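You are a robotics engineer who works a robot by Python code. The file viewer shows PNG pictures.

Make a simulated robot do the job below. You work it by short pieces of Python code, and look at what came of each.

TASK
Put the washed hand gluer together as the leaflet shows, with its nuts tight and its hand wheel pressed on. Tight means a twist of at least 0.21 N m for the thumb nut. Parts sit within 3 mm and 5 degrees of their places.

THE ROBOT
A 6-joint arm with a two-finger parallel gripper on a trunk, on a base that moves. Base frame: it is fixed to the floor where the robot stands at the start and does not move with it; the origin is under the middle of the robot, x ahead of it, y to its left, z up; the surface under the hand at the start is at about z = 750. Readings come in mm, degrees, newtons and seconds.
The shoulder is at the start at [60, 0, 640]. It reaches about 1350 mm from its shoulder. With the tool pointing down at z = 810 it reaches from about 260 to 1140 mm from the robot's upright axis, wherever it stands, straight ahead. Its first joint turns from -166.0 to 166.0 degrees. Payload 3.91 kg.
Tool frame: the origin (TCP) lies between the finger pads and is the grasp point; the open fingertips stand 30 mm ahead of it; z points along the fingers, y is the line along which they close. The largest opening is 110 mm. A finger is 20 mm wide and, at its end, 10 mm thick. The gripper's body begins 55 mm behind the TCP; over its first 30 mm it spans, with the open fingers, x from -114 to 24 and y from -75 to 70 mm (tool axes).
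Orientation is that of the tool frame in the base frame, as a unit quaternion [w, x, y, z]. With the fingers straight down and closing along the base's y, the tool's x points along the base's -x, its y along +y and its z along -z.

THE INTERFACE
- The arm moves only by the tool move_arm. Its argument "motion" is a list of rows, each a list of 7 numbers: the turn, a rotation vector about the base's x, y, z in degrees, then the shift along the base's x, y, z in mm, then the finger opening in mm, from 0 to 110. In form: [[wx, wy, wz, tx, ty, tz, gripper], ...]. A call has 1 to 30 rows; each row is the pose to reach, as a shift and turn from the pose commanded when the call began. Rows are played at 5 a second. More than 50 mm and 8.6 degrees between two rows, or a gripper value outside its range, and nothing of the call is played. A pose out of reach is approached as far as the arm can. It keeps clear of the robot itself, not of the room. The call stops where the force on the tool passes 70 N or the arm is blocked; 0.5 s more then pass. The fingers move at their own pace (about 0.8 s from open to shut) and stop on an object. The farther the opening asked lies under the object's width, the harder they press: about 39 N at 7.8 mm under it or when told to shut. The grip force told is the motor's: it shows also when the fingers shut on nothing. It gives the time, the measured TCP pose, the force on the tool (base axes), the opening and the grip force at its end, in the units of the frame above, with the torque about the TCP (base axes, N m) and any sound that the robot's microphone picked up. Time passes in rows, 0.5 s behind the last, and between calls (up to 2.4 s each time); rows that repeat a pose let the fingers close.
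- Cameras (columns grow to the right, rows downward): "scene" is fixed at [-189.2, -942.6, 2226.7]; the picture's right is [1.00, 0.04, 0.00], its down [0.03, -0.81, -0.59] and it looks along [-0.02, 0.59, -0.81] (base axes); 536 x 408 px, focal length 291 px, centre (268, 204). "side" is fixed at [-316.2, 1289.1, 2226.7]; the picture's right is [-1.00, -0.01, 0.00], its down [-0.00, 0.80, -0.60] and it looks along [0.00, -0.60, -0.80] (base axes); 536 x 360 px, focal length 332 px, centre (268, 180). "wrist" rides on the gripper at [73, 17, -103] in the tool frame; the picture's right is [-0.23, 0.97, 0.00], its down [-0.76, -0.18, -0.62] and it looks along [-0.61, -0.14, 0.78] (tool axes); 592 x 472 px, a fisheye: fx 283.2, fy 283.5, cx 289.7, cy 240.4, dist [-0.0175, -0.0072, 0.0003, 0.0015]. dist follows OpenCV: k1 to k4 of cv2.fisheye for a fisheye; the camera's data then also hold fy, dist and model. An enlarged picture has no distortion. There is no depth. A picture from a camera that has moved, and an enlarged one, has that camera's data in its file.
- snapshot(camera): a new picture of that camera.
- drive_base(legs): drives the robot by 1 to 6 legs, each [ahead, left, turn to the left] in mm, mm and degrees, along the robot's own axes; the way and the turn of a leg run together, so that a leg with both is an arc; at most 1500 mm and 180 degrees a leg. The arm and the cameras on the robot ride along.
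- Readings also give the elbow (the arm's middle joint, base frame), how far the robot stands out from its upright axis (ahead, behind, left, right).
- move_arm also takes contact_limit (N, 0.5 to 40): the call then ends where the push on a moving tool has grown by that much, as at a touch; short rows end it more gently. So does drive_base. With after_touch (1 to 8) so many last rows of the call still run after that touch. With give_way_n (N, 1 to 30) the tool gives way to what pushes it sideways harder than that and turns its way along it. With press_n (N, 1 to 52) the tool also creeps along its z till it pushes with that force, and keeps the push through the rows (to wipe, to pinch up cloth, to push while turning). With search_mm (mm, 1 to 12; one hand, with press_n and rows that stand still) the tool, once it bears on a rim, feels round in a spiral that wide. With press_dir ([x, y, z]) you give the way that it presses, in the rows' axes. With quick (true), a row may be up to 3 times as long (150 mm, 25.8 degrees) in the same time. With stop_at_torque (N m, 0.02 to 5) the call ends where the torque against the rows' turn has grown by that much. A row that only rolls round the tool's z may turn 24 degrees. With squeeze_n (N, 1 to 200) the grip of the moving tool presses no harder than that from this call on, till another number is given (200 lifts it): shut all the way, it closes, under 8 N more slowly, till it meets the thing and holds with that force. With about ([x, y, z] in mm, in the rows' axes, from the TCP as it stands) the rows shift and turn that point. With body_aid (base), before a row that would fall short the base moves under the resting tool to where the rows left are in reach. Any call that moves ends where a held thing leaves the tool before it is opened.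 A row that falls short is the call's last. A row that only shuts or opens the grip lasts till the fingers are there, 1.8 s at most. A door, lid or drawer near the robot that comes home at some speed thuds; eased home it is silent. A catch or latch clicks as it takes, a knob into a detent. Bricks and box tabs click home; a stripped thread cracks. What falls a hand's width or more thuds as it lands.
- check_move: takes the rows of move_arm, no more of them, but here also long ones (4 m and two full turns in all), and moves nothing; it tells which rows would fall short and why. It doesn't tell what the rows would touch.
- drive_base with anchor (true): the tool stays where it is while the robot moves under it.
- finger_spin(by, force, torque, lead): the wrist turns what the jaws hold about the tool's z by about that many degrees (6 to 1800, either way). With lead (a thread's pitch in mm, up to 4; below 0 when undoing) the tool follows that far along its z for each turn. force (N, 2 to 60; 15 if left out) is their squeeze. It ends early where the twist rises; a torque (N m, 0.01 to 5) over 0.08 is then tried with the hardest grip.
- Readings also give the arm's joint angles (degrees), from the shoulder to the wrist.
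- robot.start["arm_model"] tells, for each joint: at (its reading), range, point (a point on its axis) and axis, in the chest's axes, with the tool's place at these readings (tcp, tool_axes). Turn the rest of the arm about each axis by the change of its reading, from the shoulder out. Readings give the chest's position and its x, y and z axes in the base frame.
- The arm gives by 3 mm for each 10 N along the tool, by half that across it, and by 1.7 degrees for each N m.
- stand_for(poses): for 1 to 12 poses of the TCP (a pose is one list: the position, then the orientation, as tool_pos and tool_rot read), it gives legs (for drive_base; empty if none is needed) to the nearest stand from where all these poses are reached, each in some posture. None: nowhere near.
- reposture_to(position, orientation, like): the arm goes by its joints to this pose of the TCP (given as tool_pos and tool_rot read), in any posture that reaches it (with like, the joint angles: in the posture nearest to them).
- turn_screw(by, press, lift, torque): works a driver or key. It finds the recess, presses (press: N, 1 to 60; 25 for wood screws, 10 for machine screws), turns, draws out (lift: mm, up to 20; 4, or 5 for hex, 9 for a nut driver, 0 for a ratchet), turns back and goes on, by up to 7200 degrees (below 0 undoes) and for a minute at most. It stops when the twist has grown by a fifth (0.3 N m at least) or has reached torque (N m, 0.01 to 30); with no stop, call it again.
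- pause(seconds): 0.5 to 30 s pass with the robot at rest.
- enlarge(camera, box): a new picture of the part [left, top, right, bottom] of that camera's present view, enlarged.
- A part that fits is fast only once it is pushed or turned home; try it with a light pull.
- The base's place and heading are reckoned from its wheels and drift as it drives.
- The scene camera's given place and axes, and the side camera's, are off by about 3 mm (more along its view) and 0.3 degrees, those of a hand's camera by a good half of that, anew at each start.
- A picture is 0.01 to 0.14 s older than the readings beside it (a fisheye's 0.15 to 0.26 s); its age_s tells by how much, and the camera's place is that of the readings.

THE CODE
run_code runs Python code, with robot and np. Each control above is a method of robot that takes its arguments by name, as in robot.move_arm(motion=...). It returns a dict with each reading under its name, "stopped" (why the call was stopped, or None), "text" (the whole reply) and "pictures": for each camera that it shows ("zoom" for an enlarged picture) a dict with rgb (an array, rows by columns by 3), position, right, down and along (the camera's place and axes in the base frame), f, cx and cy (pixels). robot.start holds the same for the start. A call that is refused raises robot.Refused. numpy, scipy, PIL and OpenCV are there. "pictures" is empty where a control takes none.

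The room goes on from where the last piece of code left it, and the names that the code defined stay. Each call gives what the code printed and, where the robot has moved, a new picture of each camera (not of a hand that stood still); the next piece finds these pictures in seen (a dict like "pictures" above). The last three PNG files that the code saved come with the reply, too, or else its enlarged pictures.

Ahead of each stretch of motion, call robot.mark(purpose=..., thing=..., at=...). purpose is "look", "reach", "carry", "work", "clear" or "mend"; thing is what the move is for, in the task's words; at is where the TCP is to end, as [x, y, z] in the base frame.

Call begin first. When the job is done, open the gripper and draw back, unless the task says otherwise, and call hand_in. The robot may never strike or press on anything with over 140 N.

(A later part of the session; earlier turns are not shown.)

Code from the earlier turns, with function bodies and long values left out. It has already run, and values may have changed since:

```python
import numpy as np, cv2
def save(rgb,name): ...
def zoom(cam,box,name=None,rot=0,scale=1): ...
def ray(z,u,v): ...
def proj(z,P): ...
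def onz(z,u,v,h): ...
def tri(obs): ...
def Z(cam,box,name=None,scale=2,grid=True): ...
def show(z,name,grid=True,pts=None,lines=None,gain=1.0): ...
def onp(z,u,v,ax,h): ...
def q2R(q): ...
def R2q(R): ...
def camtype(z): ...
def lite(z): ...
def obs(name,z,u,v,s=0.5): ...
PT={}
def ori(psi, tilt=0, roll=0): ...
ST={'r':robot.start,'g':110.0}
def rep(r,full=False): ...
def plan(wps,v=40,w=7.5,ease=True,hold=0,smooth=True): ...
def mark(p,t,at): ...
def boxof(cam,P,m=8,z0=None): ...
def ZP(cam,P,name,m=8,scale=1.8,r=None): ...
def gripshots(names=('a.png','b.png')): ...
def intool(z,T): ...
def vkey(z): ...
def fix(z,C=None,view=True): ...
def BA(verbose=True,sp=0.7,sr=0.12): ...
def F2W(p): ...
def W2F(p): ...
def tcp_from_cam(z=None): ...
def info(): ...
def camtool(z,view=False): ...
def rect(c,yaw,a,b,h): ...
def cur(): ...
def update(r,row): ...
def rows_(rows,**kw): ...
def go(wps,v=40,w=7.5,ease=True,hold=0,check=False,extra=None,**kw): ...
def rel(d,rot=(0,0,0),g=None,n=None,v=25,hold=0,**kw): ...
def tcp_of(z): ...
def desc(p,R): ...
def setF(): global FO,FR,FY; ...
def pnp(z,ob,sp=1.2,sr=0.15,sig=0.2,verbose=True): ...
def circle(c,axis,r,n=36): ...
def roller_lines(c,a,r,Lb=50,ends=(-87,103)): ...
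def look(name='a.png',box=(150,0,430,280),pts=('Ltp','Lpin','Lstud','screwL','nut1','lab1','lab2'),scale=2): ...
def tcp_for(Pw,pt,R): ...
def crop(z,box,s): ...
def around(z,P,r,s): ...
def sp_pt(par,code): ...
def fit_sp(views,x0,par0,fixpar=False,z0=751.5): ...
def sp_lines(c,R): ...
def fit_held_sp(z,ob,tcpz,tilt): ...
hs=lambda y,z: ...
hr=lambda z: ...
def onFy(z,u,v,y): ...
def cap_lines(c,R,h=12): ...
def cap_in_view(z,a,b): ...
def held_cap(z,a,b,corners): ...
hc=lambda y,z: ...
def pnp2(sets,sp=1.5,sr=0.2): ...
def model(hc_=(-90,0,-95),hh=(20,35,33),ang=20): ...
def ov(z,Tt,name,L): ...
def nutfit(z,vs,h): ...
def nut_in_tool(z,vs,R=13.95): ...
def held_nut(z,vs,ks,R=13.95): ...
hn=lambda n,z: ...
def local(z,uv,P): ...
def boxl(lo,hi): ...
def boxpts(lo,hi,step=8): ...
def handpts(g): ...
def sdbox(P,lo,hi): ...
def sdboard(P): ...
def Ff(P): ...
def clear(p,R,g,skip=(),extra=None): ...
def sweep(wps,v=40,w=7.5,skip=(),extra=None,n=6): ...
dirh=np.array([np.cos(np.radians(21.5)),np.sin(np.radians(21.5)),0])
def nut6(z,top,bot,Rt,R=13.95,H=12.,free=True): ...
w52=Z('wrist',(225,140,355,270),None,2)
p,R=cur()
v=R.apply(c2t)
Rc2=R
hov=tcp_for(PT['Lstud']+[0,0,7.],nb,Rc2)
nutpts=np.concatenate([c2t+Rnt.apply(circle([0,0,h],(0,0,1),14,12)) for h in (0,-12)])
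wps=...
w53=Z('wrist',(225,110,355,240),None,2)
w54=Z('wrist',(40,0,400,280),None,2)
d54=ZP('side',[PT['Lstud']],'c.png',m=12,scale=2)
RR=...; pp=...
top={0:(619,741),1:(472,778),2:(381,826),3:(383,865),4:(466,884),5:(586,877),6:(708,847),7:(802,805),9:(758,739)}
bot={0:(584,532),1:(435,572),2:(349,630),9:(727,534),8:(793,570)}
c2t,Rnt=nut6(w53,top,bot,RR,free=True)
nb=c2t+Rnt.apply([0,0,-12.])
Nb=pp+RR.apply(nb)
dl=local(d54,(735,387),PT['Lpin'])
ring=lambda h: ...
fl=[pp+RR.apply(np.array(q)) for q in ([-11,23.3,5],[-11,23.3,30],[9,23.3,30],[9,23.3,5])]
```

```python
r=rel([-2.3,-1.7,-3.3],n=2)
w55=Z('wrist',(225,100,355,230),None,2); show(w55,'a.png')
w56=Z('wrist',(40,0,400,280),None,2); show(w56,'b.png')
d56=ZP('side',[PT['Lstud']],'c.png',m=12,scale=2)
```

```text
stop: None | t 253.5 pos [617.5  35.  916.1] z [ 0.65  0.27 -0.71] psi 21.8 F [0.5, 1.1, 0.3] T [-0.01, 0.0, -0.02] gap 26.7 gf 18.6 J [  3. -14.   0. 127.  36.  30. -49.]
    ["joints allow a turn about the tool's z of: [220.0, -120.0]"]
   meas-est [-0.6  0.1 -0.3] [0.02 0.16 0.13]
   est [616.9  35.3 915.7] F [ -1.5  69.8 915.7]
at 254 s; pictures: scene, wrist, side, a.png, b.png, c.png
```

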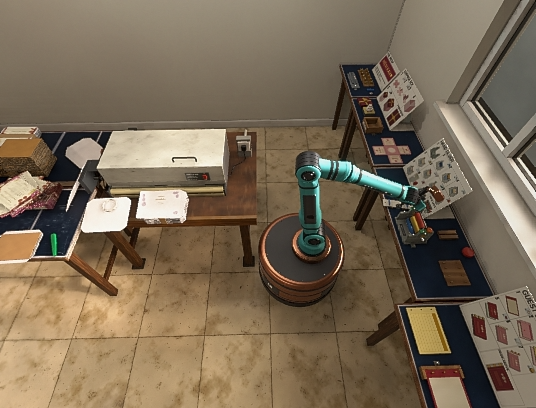

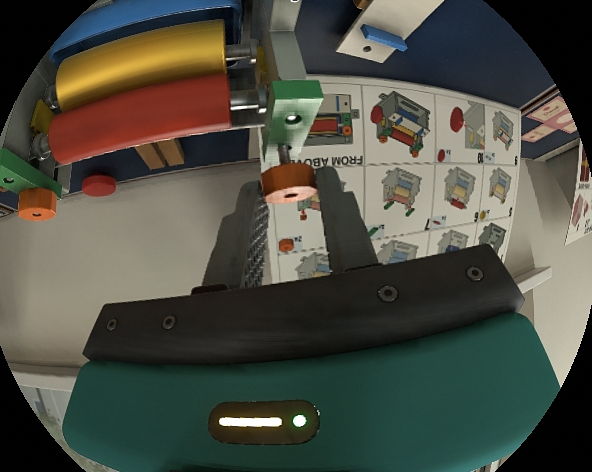

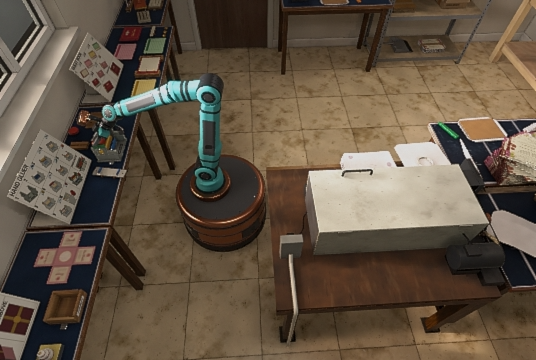

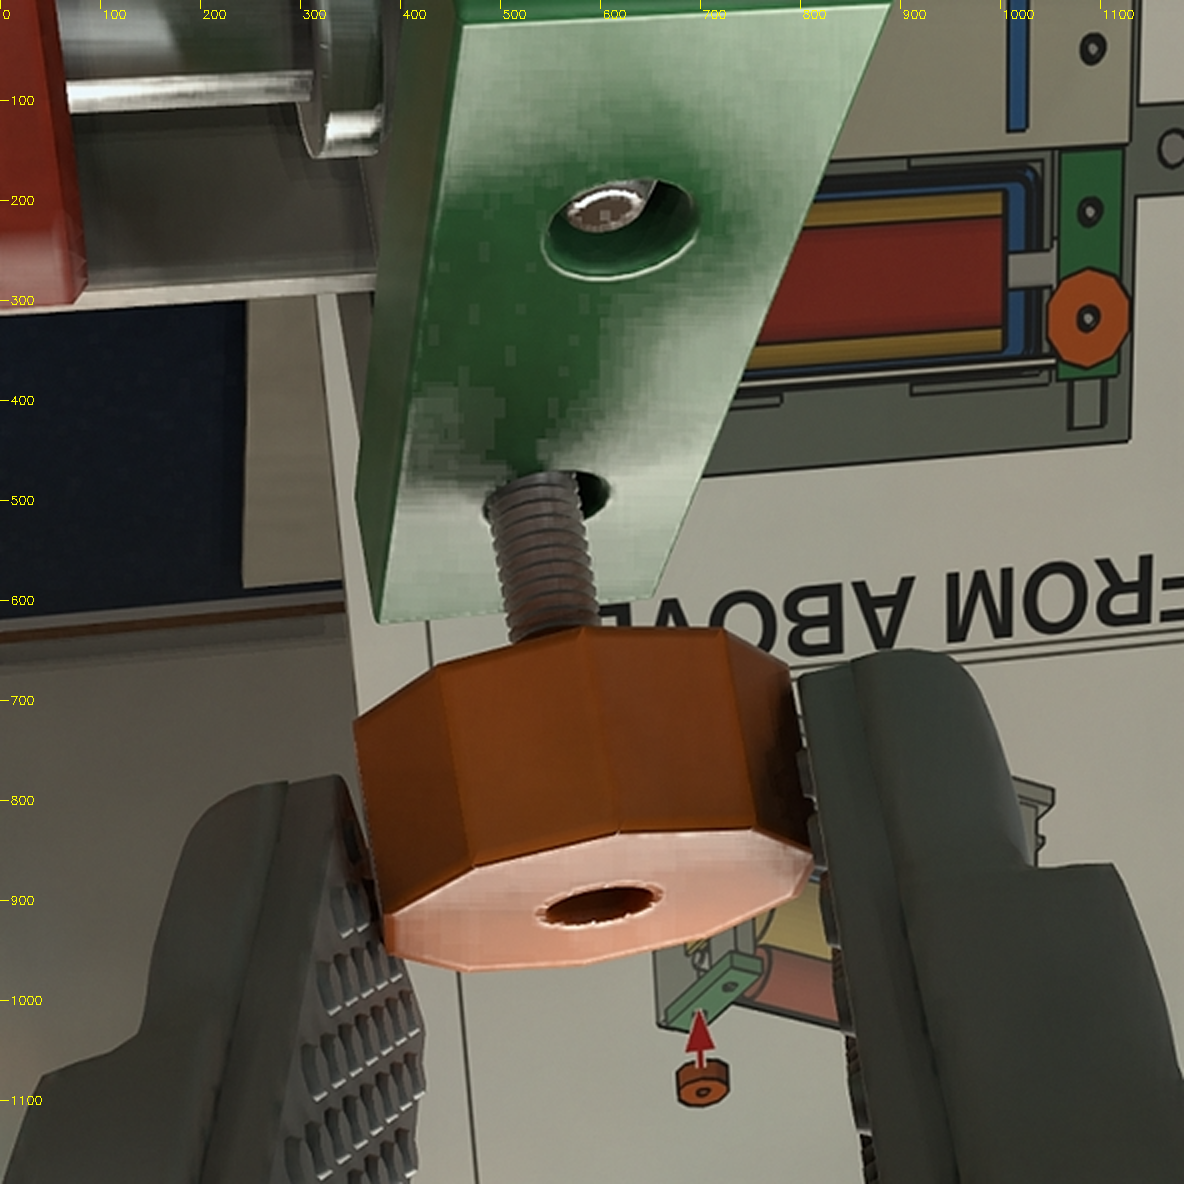

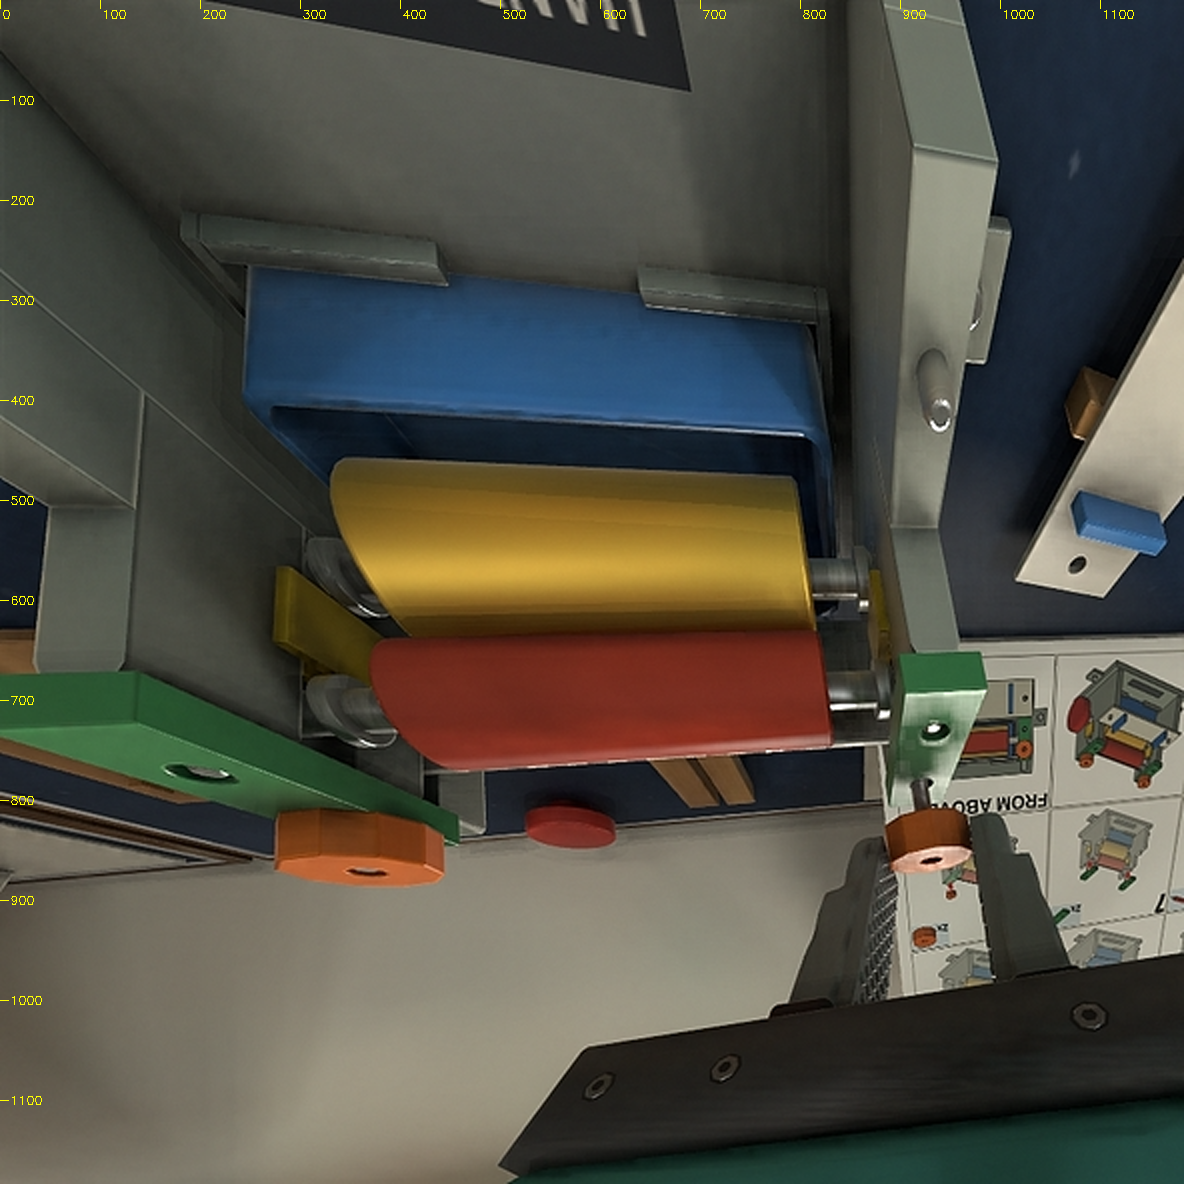

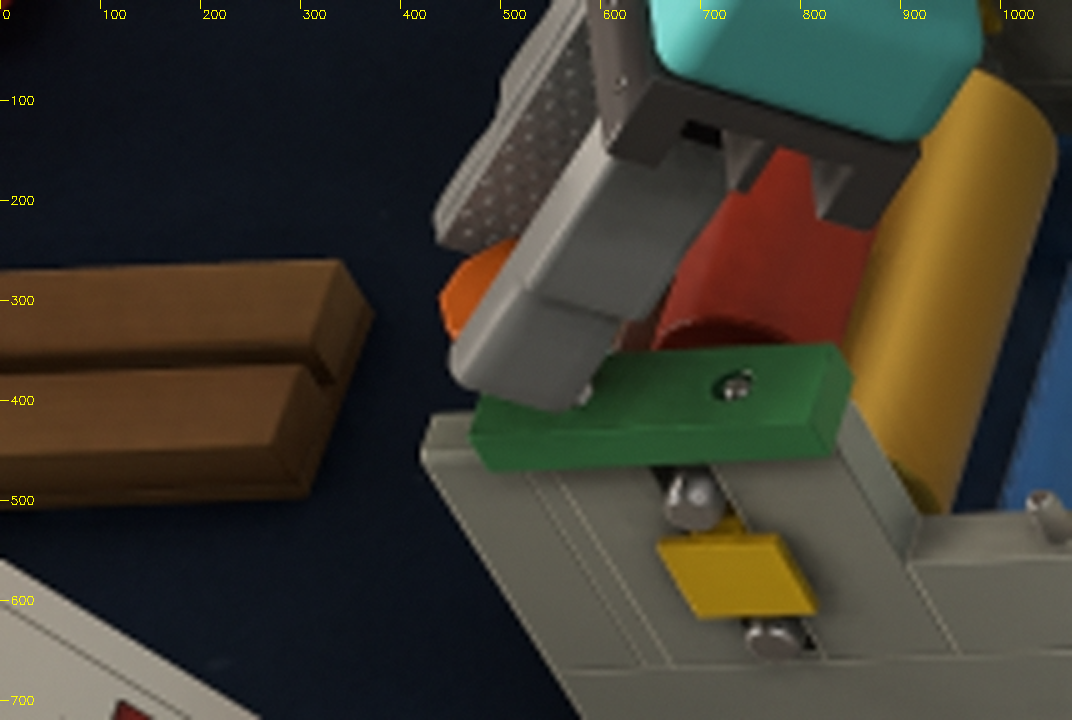

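```python
pp,RR=pnp2([(w55,{'Lpin':(605,208)},0.15),(w56,{'Ltp':(940,415),'Lpin':(933,728),'Rpin':(208,773),'Rstud':(365,872)},0.35)],sp=2,sr=0.25)
Nb=pp+RR.apply(nb); print('nut bottom',Nb,'err',Nb-PT['Lstud'], (Nb-PT['Lstud'])@dirh)
dl=local(d56,(737,388),PT['Lpin'])
ring=lambda h:[pp+RR.apply(c2t+Rnt.apply([13.95*np.cos(a),13.95*np.sin(a),h])) for a in np.radians(np.arange(11)*36)]
show(dl,'c.png',lines=[ring(0),ring(-12)],pts=[PT['Lstud'],PT['Ltp']])
ax=[pp+RR.apply(c2t+Rnt.apply([0,0,h])) for h in (0,-28)]
show(fix(w55),'a.png',lines=[ring(0),ring(-12),ax,circle(PT['Lstud']-[0,0,6],(0,0,1),3)],pts=[PT['Lstud']])
```

```text
res/sig [0.3 0.9 0.4 1.1 1.2] corr [ 0.1   1.34  4.56 -0.05 -0.06  0.16] 
   W [620.   36.5 915.7] F [  1.6  70.9 915.7] zF(deg) [38.26 13.  ] psiF 18.35
nut bottom [633.19  42.48 887.63] err [0.66 0.03 3.29] 0.6293252333174938
at 254 s; pictures: c.png, a.png
```

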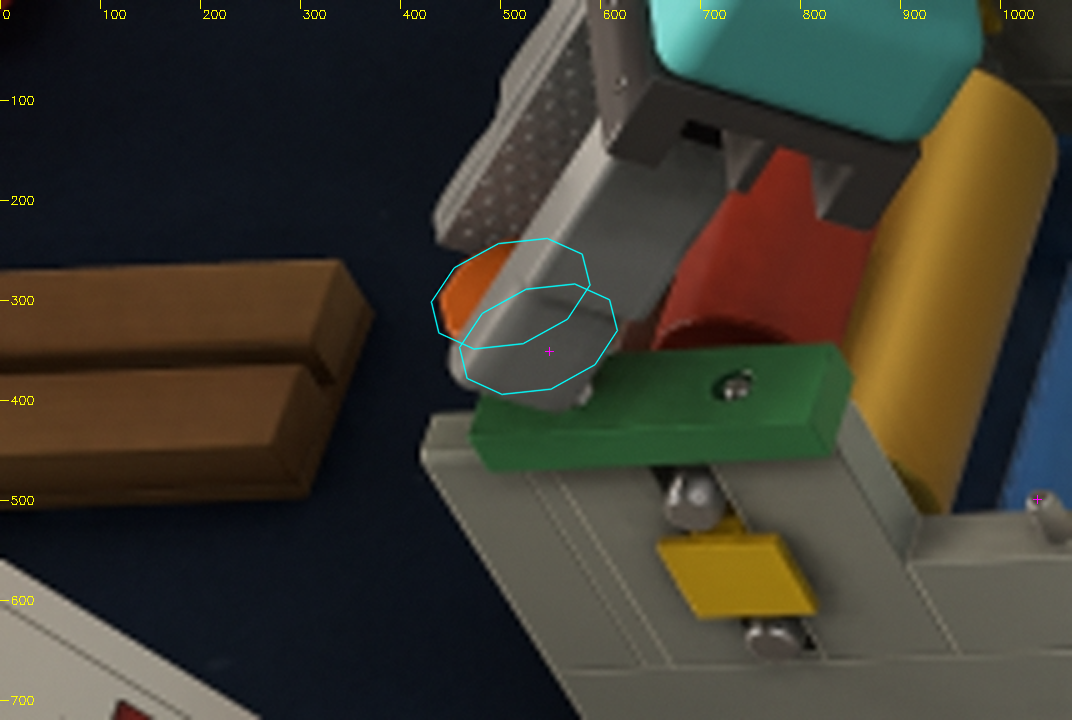

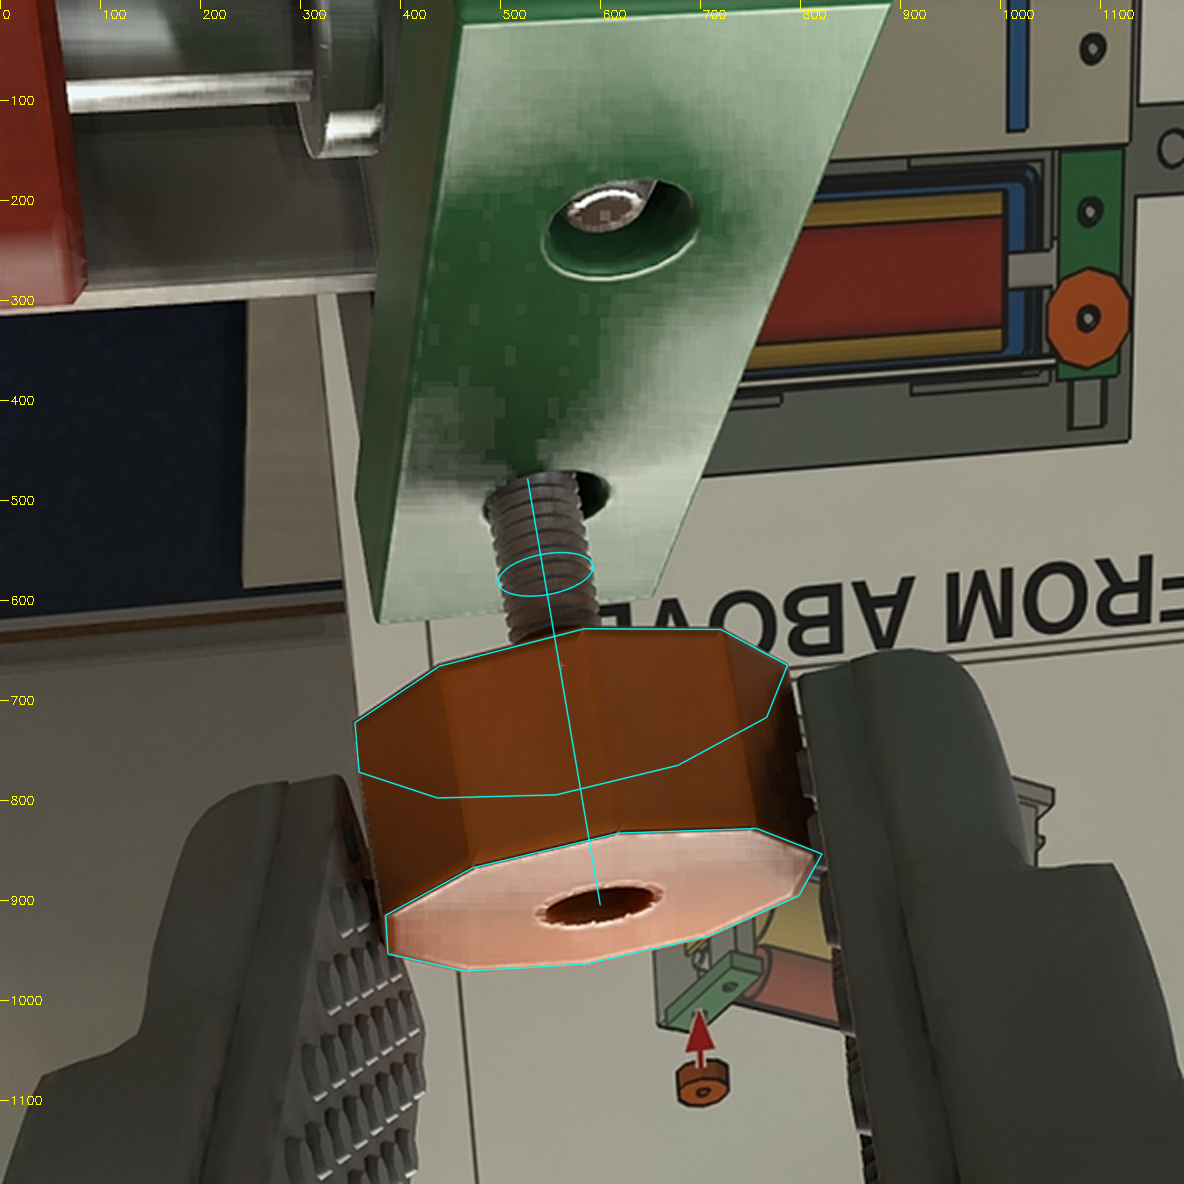

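```python
r=rel([0,0,-11],n=9,contact_limit=3.5)
w57=Z('wrist',(225,100,355,230),None,2); show(w57,'a.png')
d57=ZP('side',[PT['Lstud']],'c.png',m=12,scale=2)
```

```text
stop: stopped in row 7: the force on the tool changed by as much as was asked; the commanded pose now lies on the row's line, as far along as the tool got | t 255.4 pos [616.9  34.7 911.9] z [ 0.65  0.27 -0.71] psi 21.8 F [0.8, 0.6, 1.3] T [0.02, -0.06, 0.0] gap 26.7 gf 18.3 J [  3. -14.   0. 127.  36.  30. -50.]
    ["joints allow a turn about the tool's z of: [220.0, -120.0]", "stopped in row 7: the force on the tool changed by as much as was asked; the commanded pose now lies on the row's line, as far along as the tool got"]
   est [616.9  34.8 911.8] F [ -1.6  69.3 911.8]
at 255 s; pictures: scene, wrist, side, a.png, c.png
```

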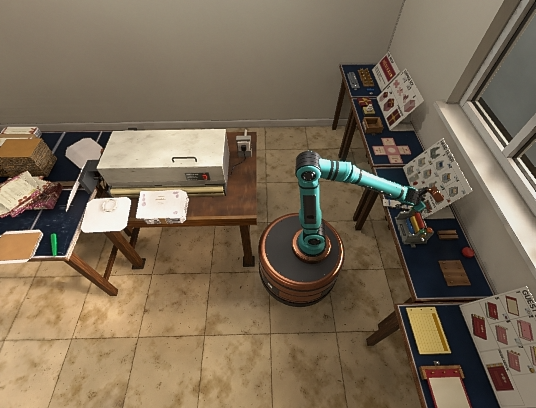

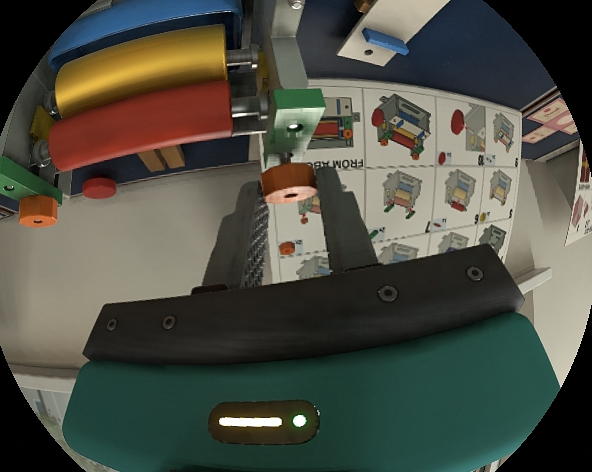

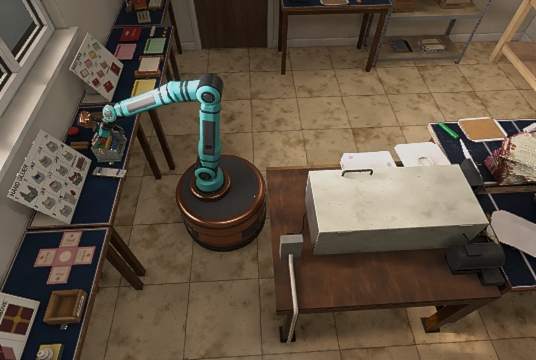

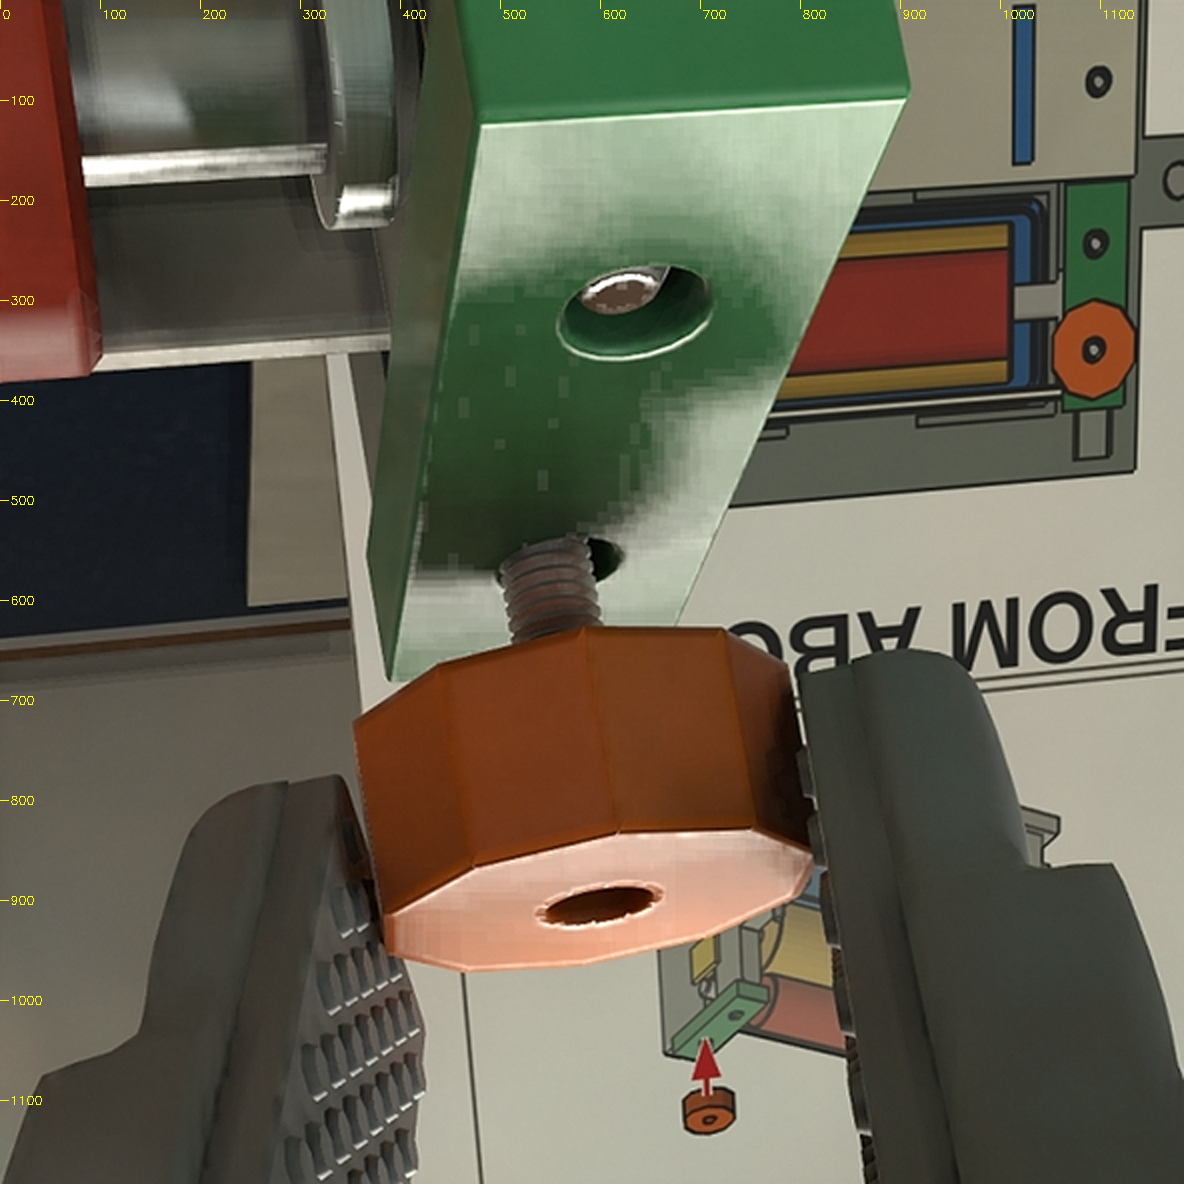

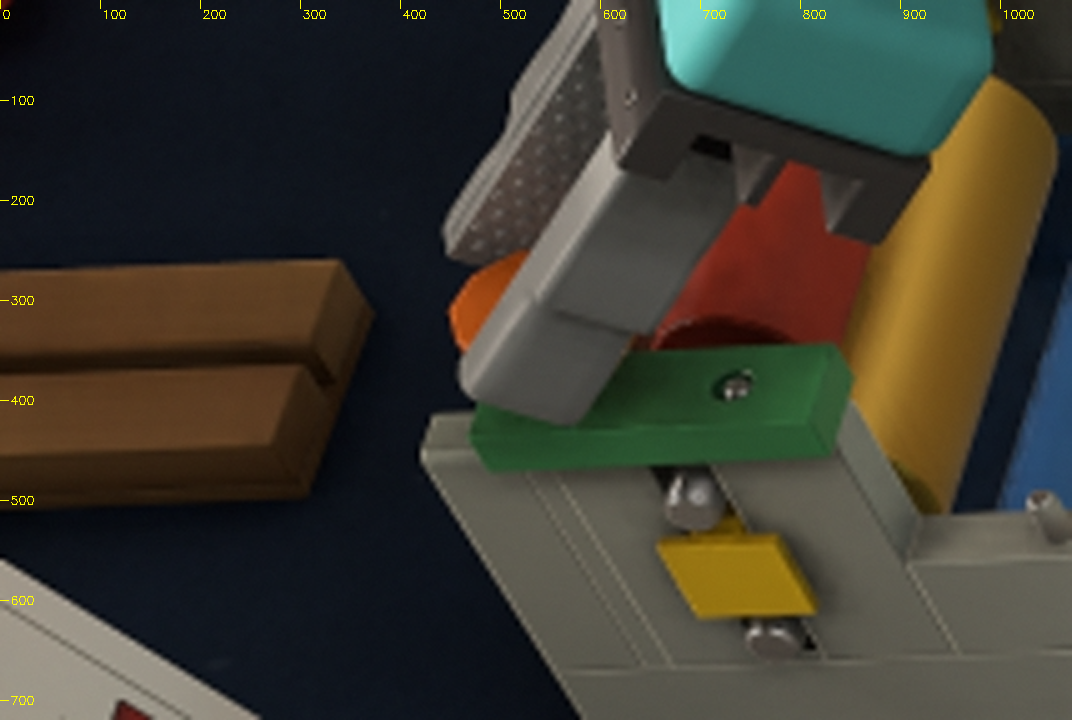

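```python
rows=[[0,0,0,0.9,0.45,0.0,14]]+[[0,0,0,0.9,0.45,-1.1*i,14] for i in range(1,8)]
r=rows_(rows,contact_limit=4.5)
w58=Z('wrist',(225,100,355,230),None,2); show(w58,'a.png')
d58=ZP('side',[PT['Lstud']],'c.png',m=12,scale=2)
```

```text
stop: stopped in row 8: the force on the tool changed by as much as was asked; the commanded pose now lies on the row's line, as far along as the tool got | t 257.7 pos [617.   36.1 904.9] z [ 0.65  0.27 -0.71] psi 21.9 F [0.2, 1.7, 0.8] T [0.03, 0.01, 0.02] gap 26.8 gf 18.5 J [  2. -14.   0. 127.  37.  30. -51.]
    ["joints allow a turn about the tool's z of: [220.0, -120.0]", "stopped in row 8: the force on the tool changed by as much as was asked; the commanded pose now lies on the row's line, as far along as the tool got"]
   est [616.9  35.6 904.7] F [ -1.5  70.1 904.7]
at 258 s; pictures: scene, wrist, side, a.png, c.png
```

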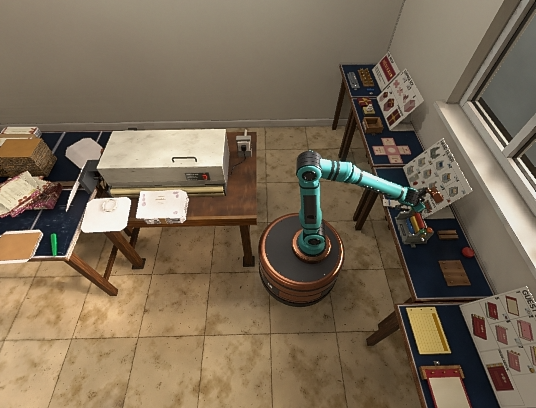

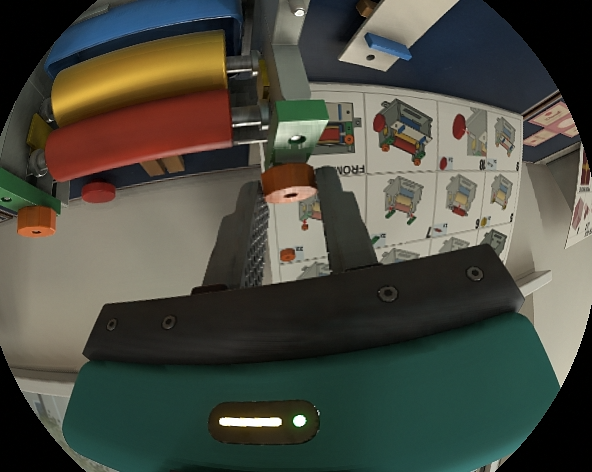

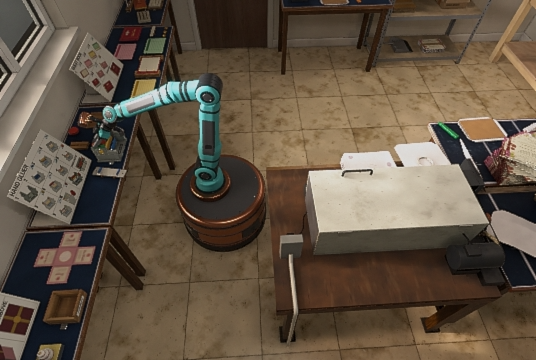

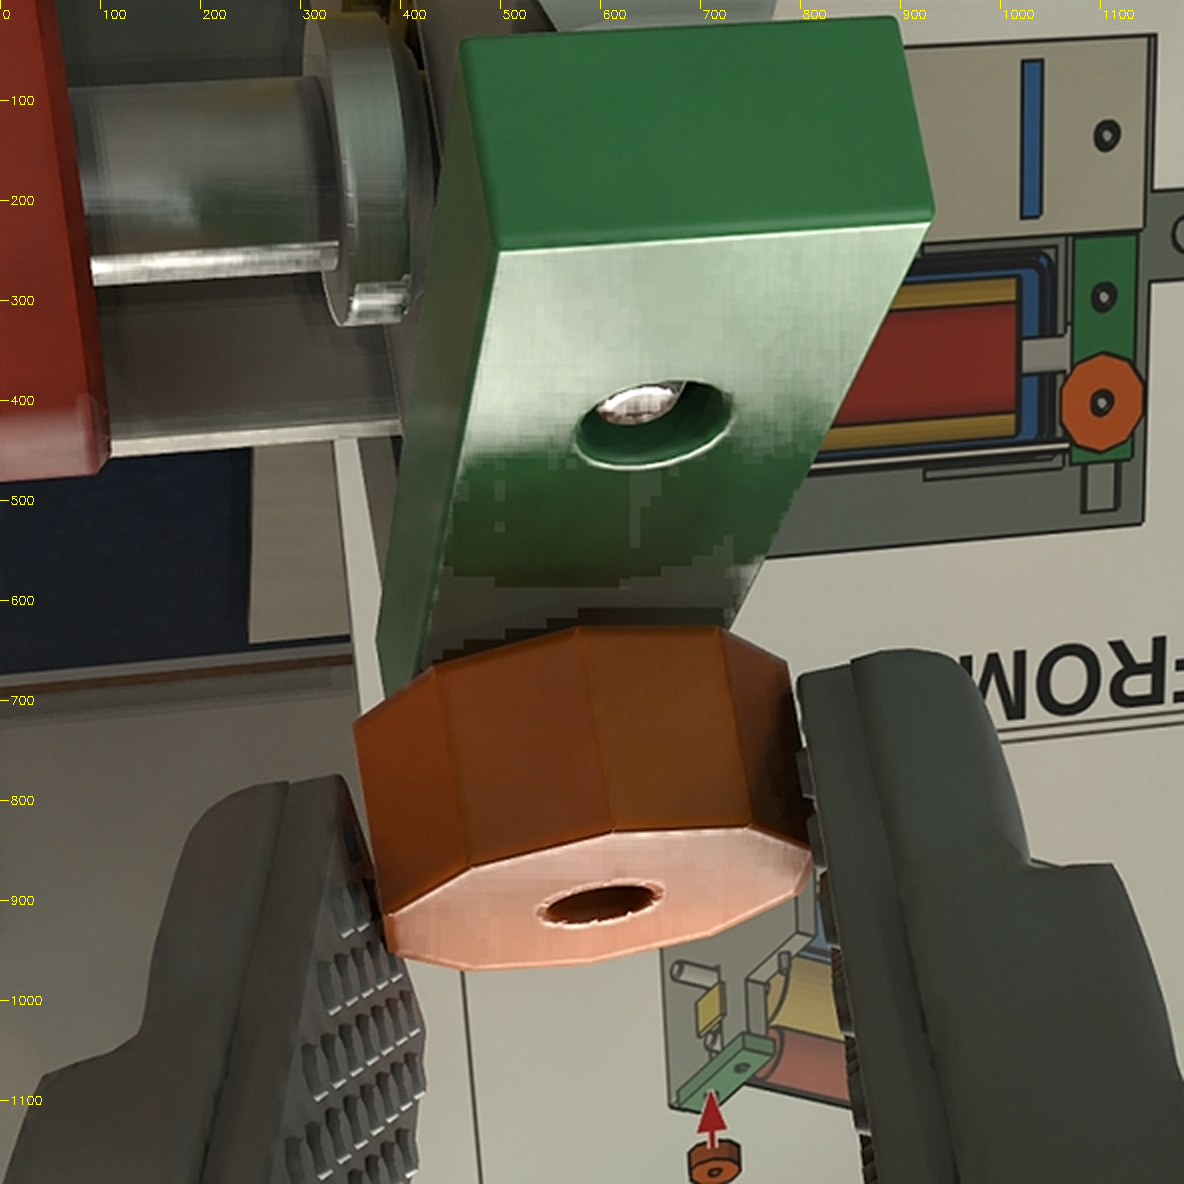

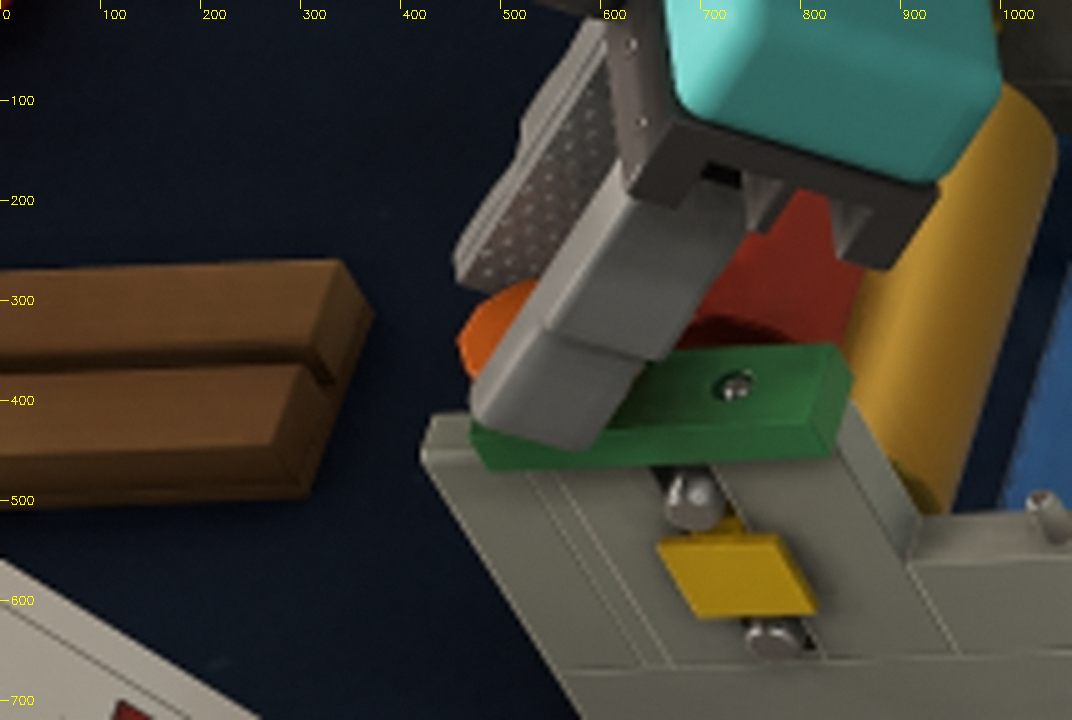

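```python
p,R=cur()
tgt=np.array([632.2,42.2,909.3])
mark('reach','left thumb nut',tgt)
rows=[[0,0,0,0,0,0,34],[0,0,0,0,0,0,42]]
ST['g']=42
rows+=plan([([621.5,37.7,909.5],ori(21.7,30),42),([627,40,911.0],ori(21.7,15),42),(tgt,ori(21.7,0),40)],v=20,w=6)
r=rows_(rows)
w59=Z('wrist',(170,100,420,330),'a.png',2)
```

```text
stop: None | t 260.9 pos [634.   42.8 909.6] z [ 0.01 -0.01 -1.  ] psi 21.9 F [0.9, 0.0, 0.0] T [-0.02, -0.03, 0.01] gap 39.9 gf 0.1 J [ -4.  -1.   0. 108.  -0.  72. -17.]
    ["joints allow a turn about the tool's z of: [190.0, -150.0]"]
   meas-est [2.2 0.6 0.4] [-0.39 -0.49  0.25]
   est [633.3  42.5 909.5] F [ 15.3  76.  909.5]
at 261 s; pictures: scene, wrist, side, a.png
```

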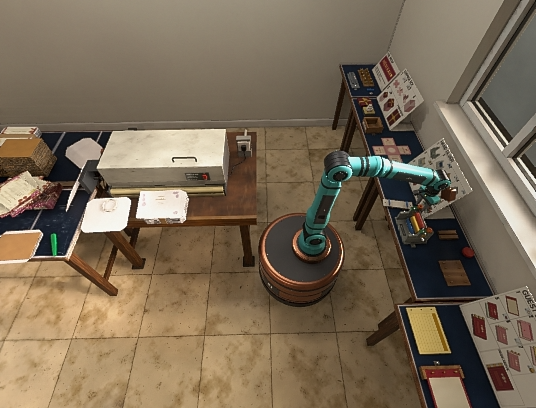

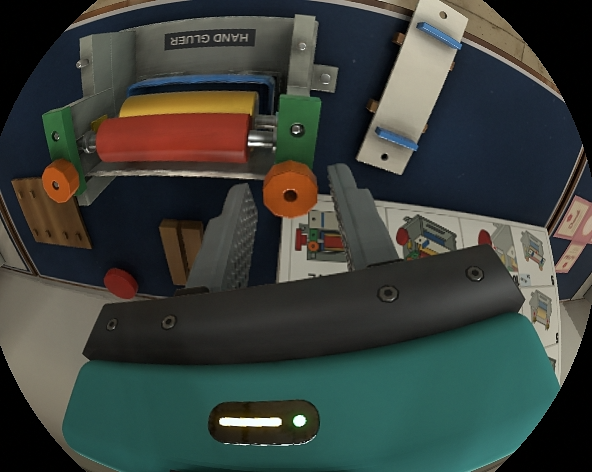

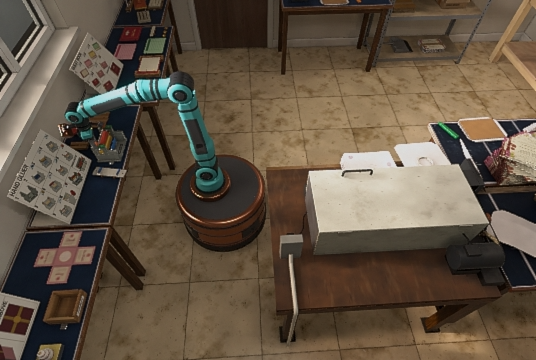

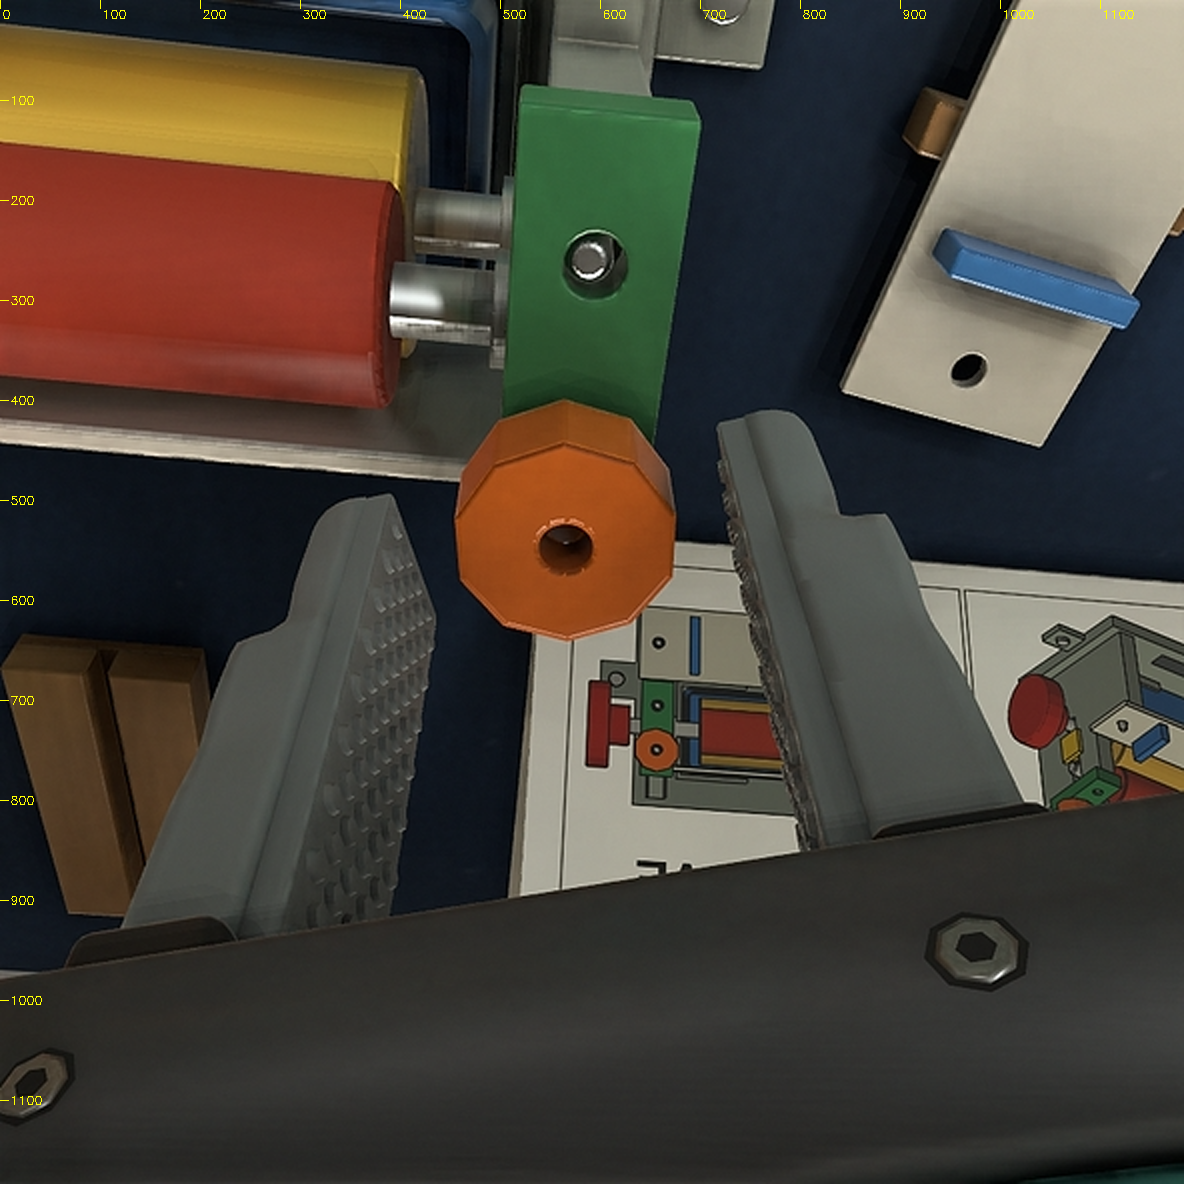

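```python
v=[(564,444),(633,459),(673,508),(674,572),(635,623),(569,640),(502,624),(461,577),(456,517),(494,464)]
c,_=nut_in_tool(w59,v)
w60=Z('wrist',(330,0,500,190),'a.png',2)
w61=Z('wrist',(265,200,365,290),'b.png',2)
w62=Z('wrist',(30,0,350,230),'c.png',2)
```

```text
nut top in tool [ 2.38  0.5  19.64] vertex angle 11.29966868905995
at 261 s; pictures: a.png, b.png, c.png
```

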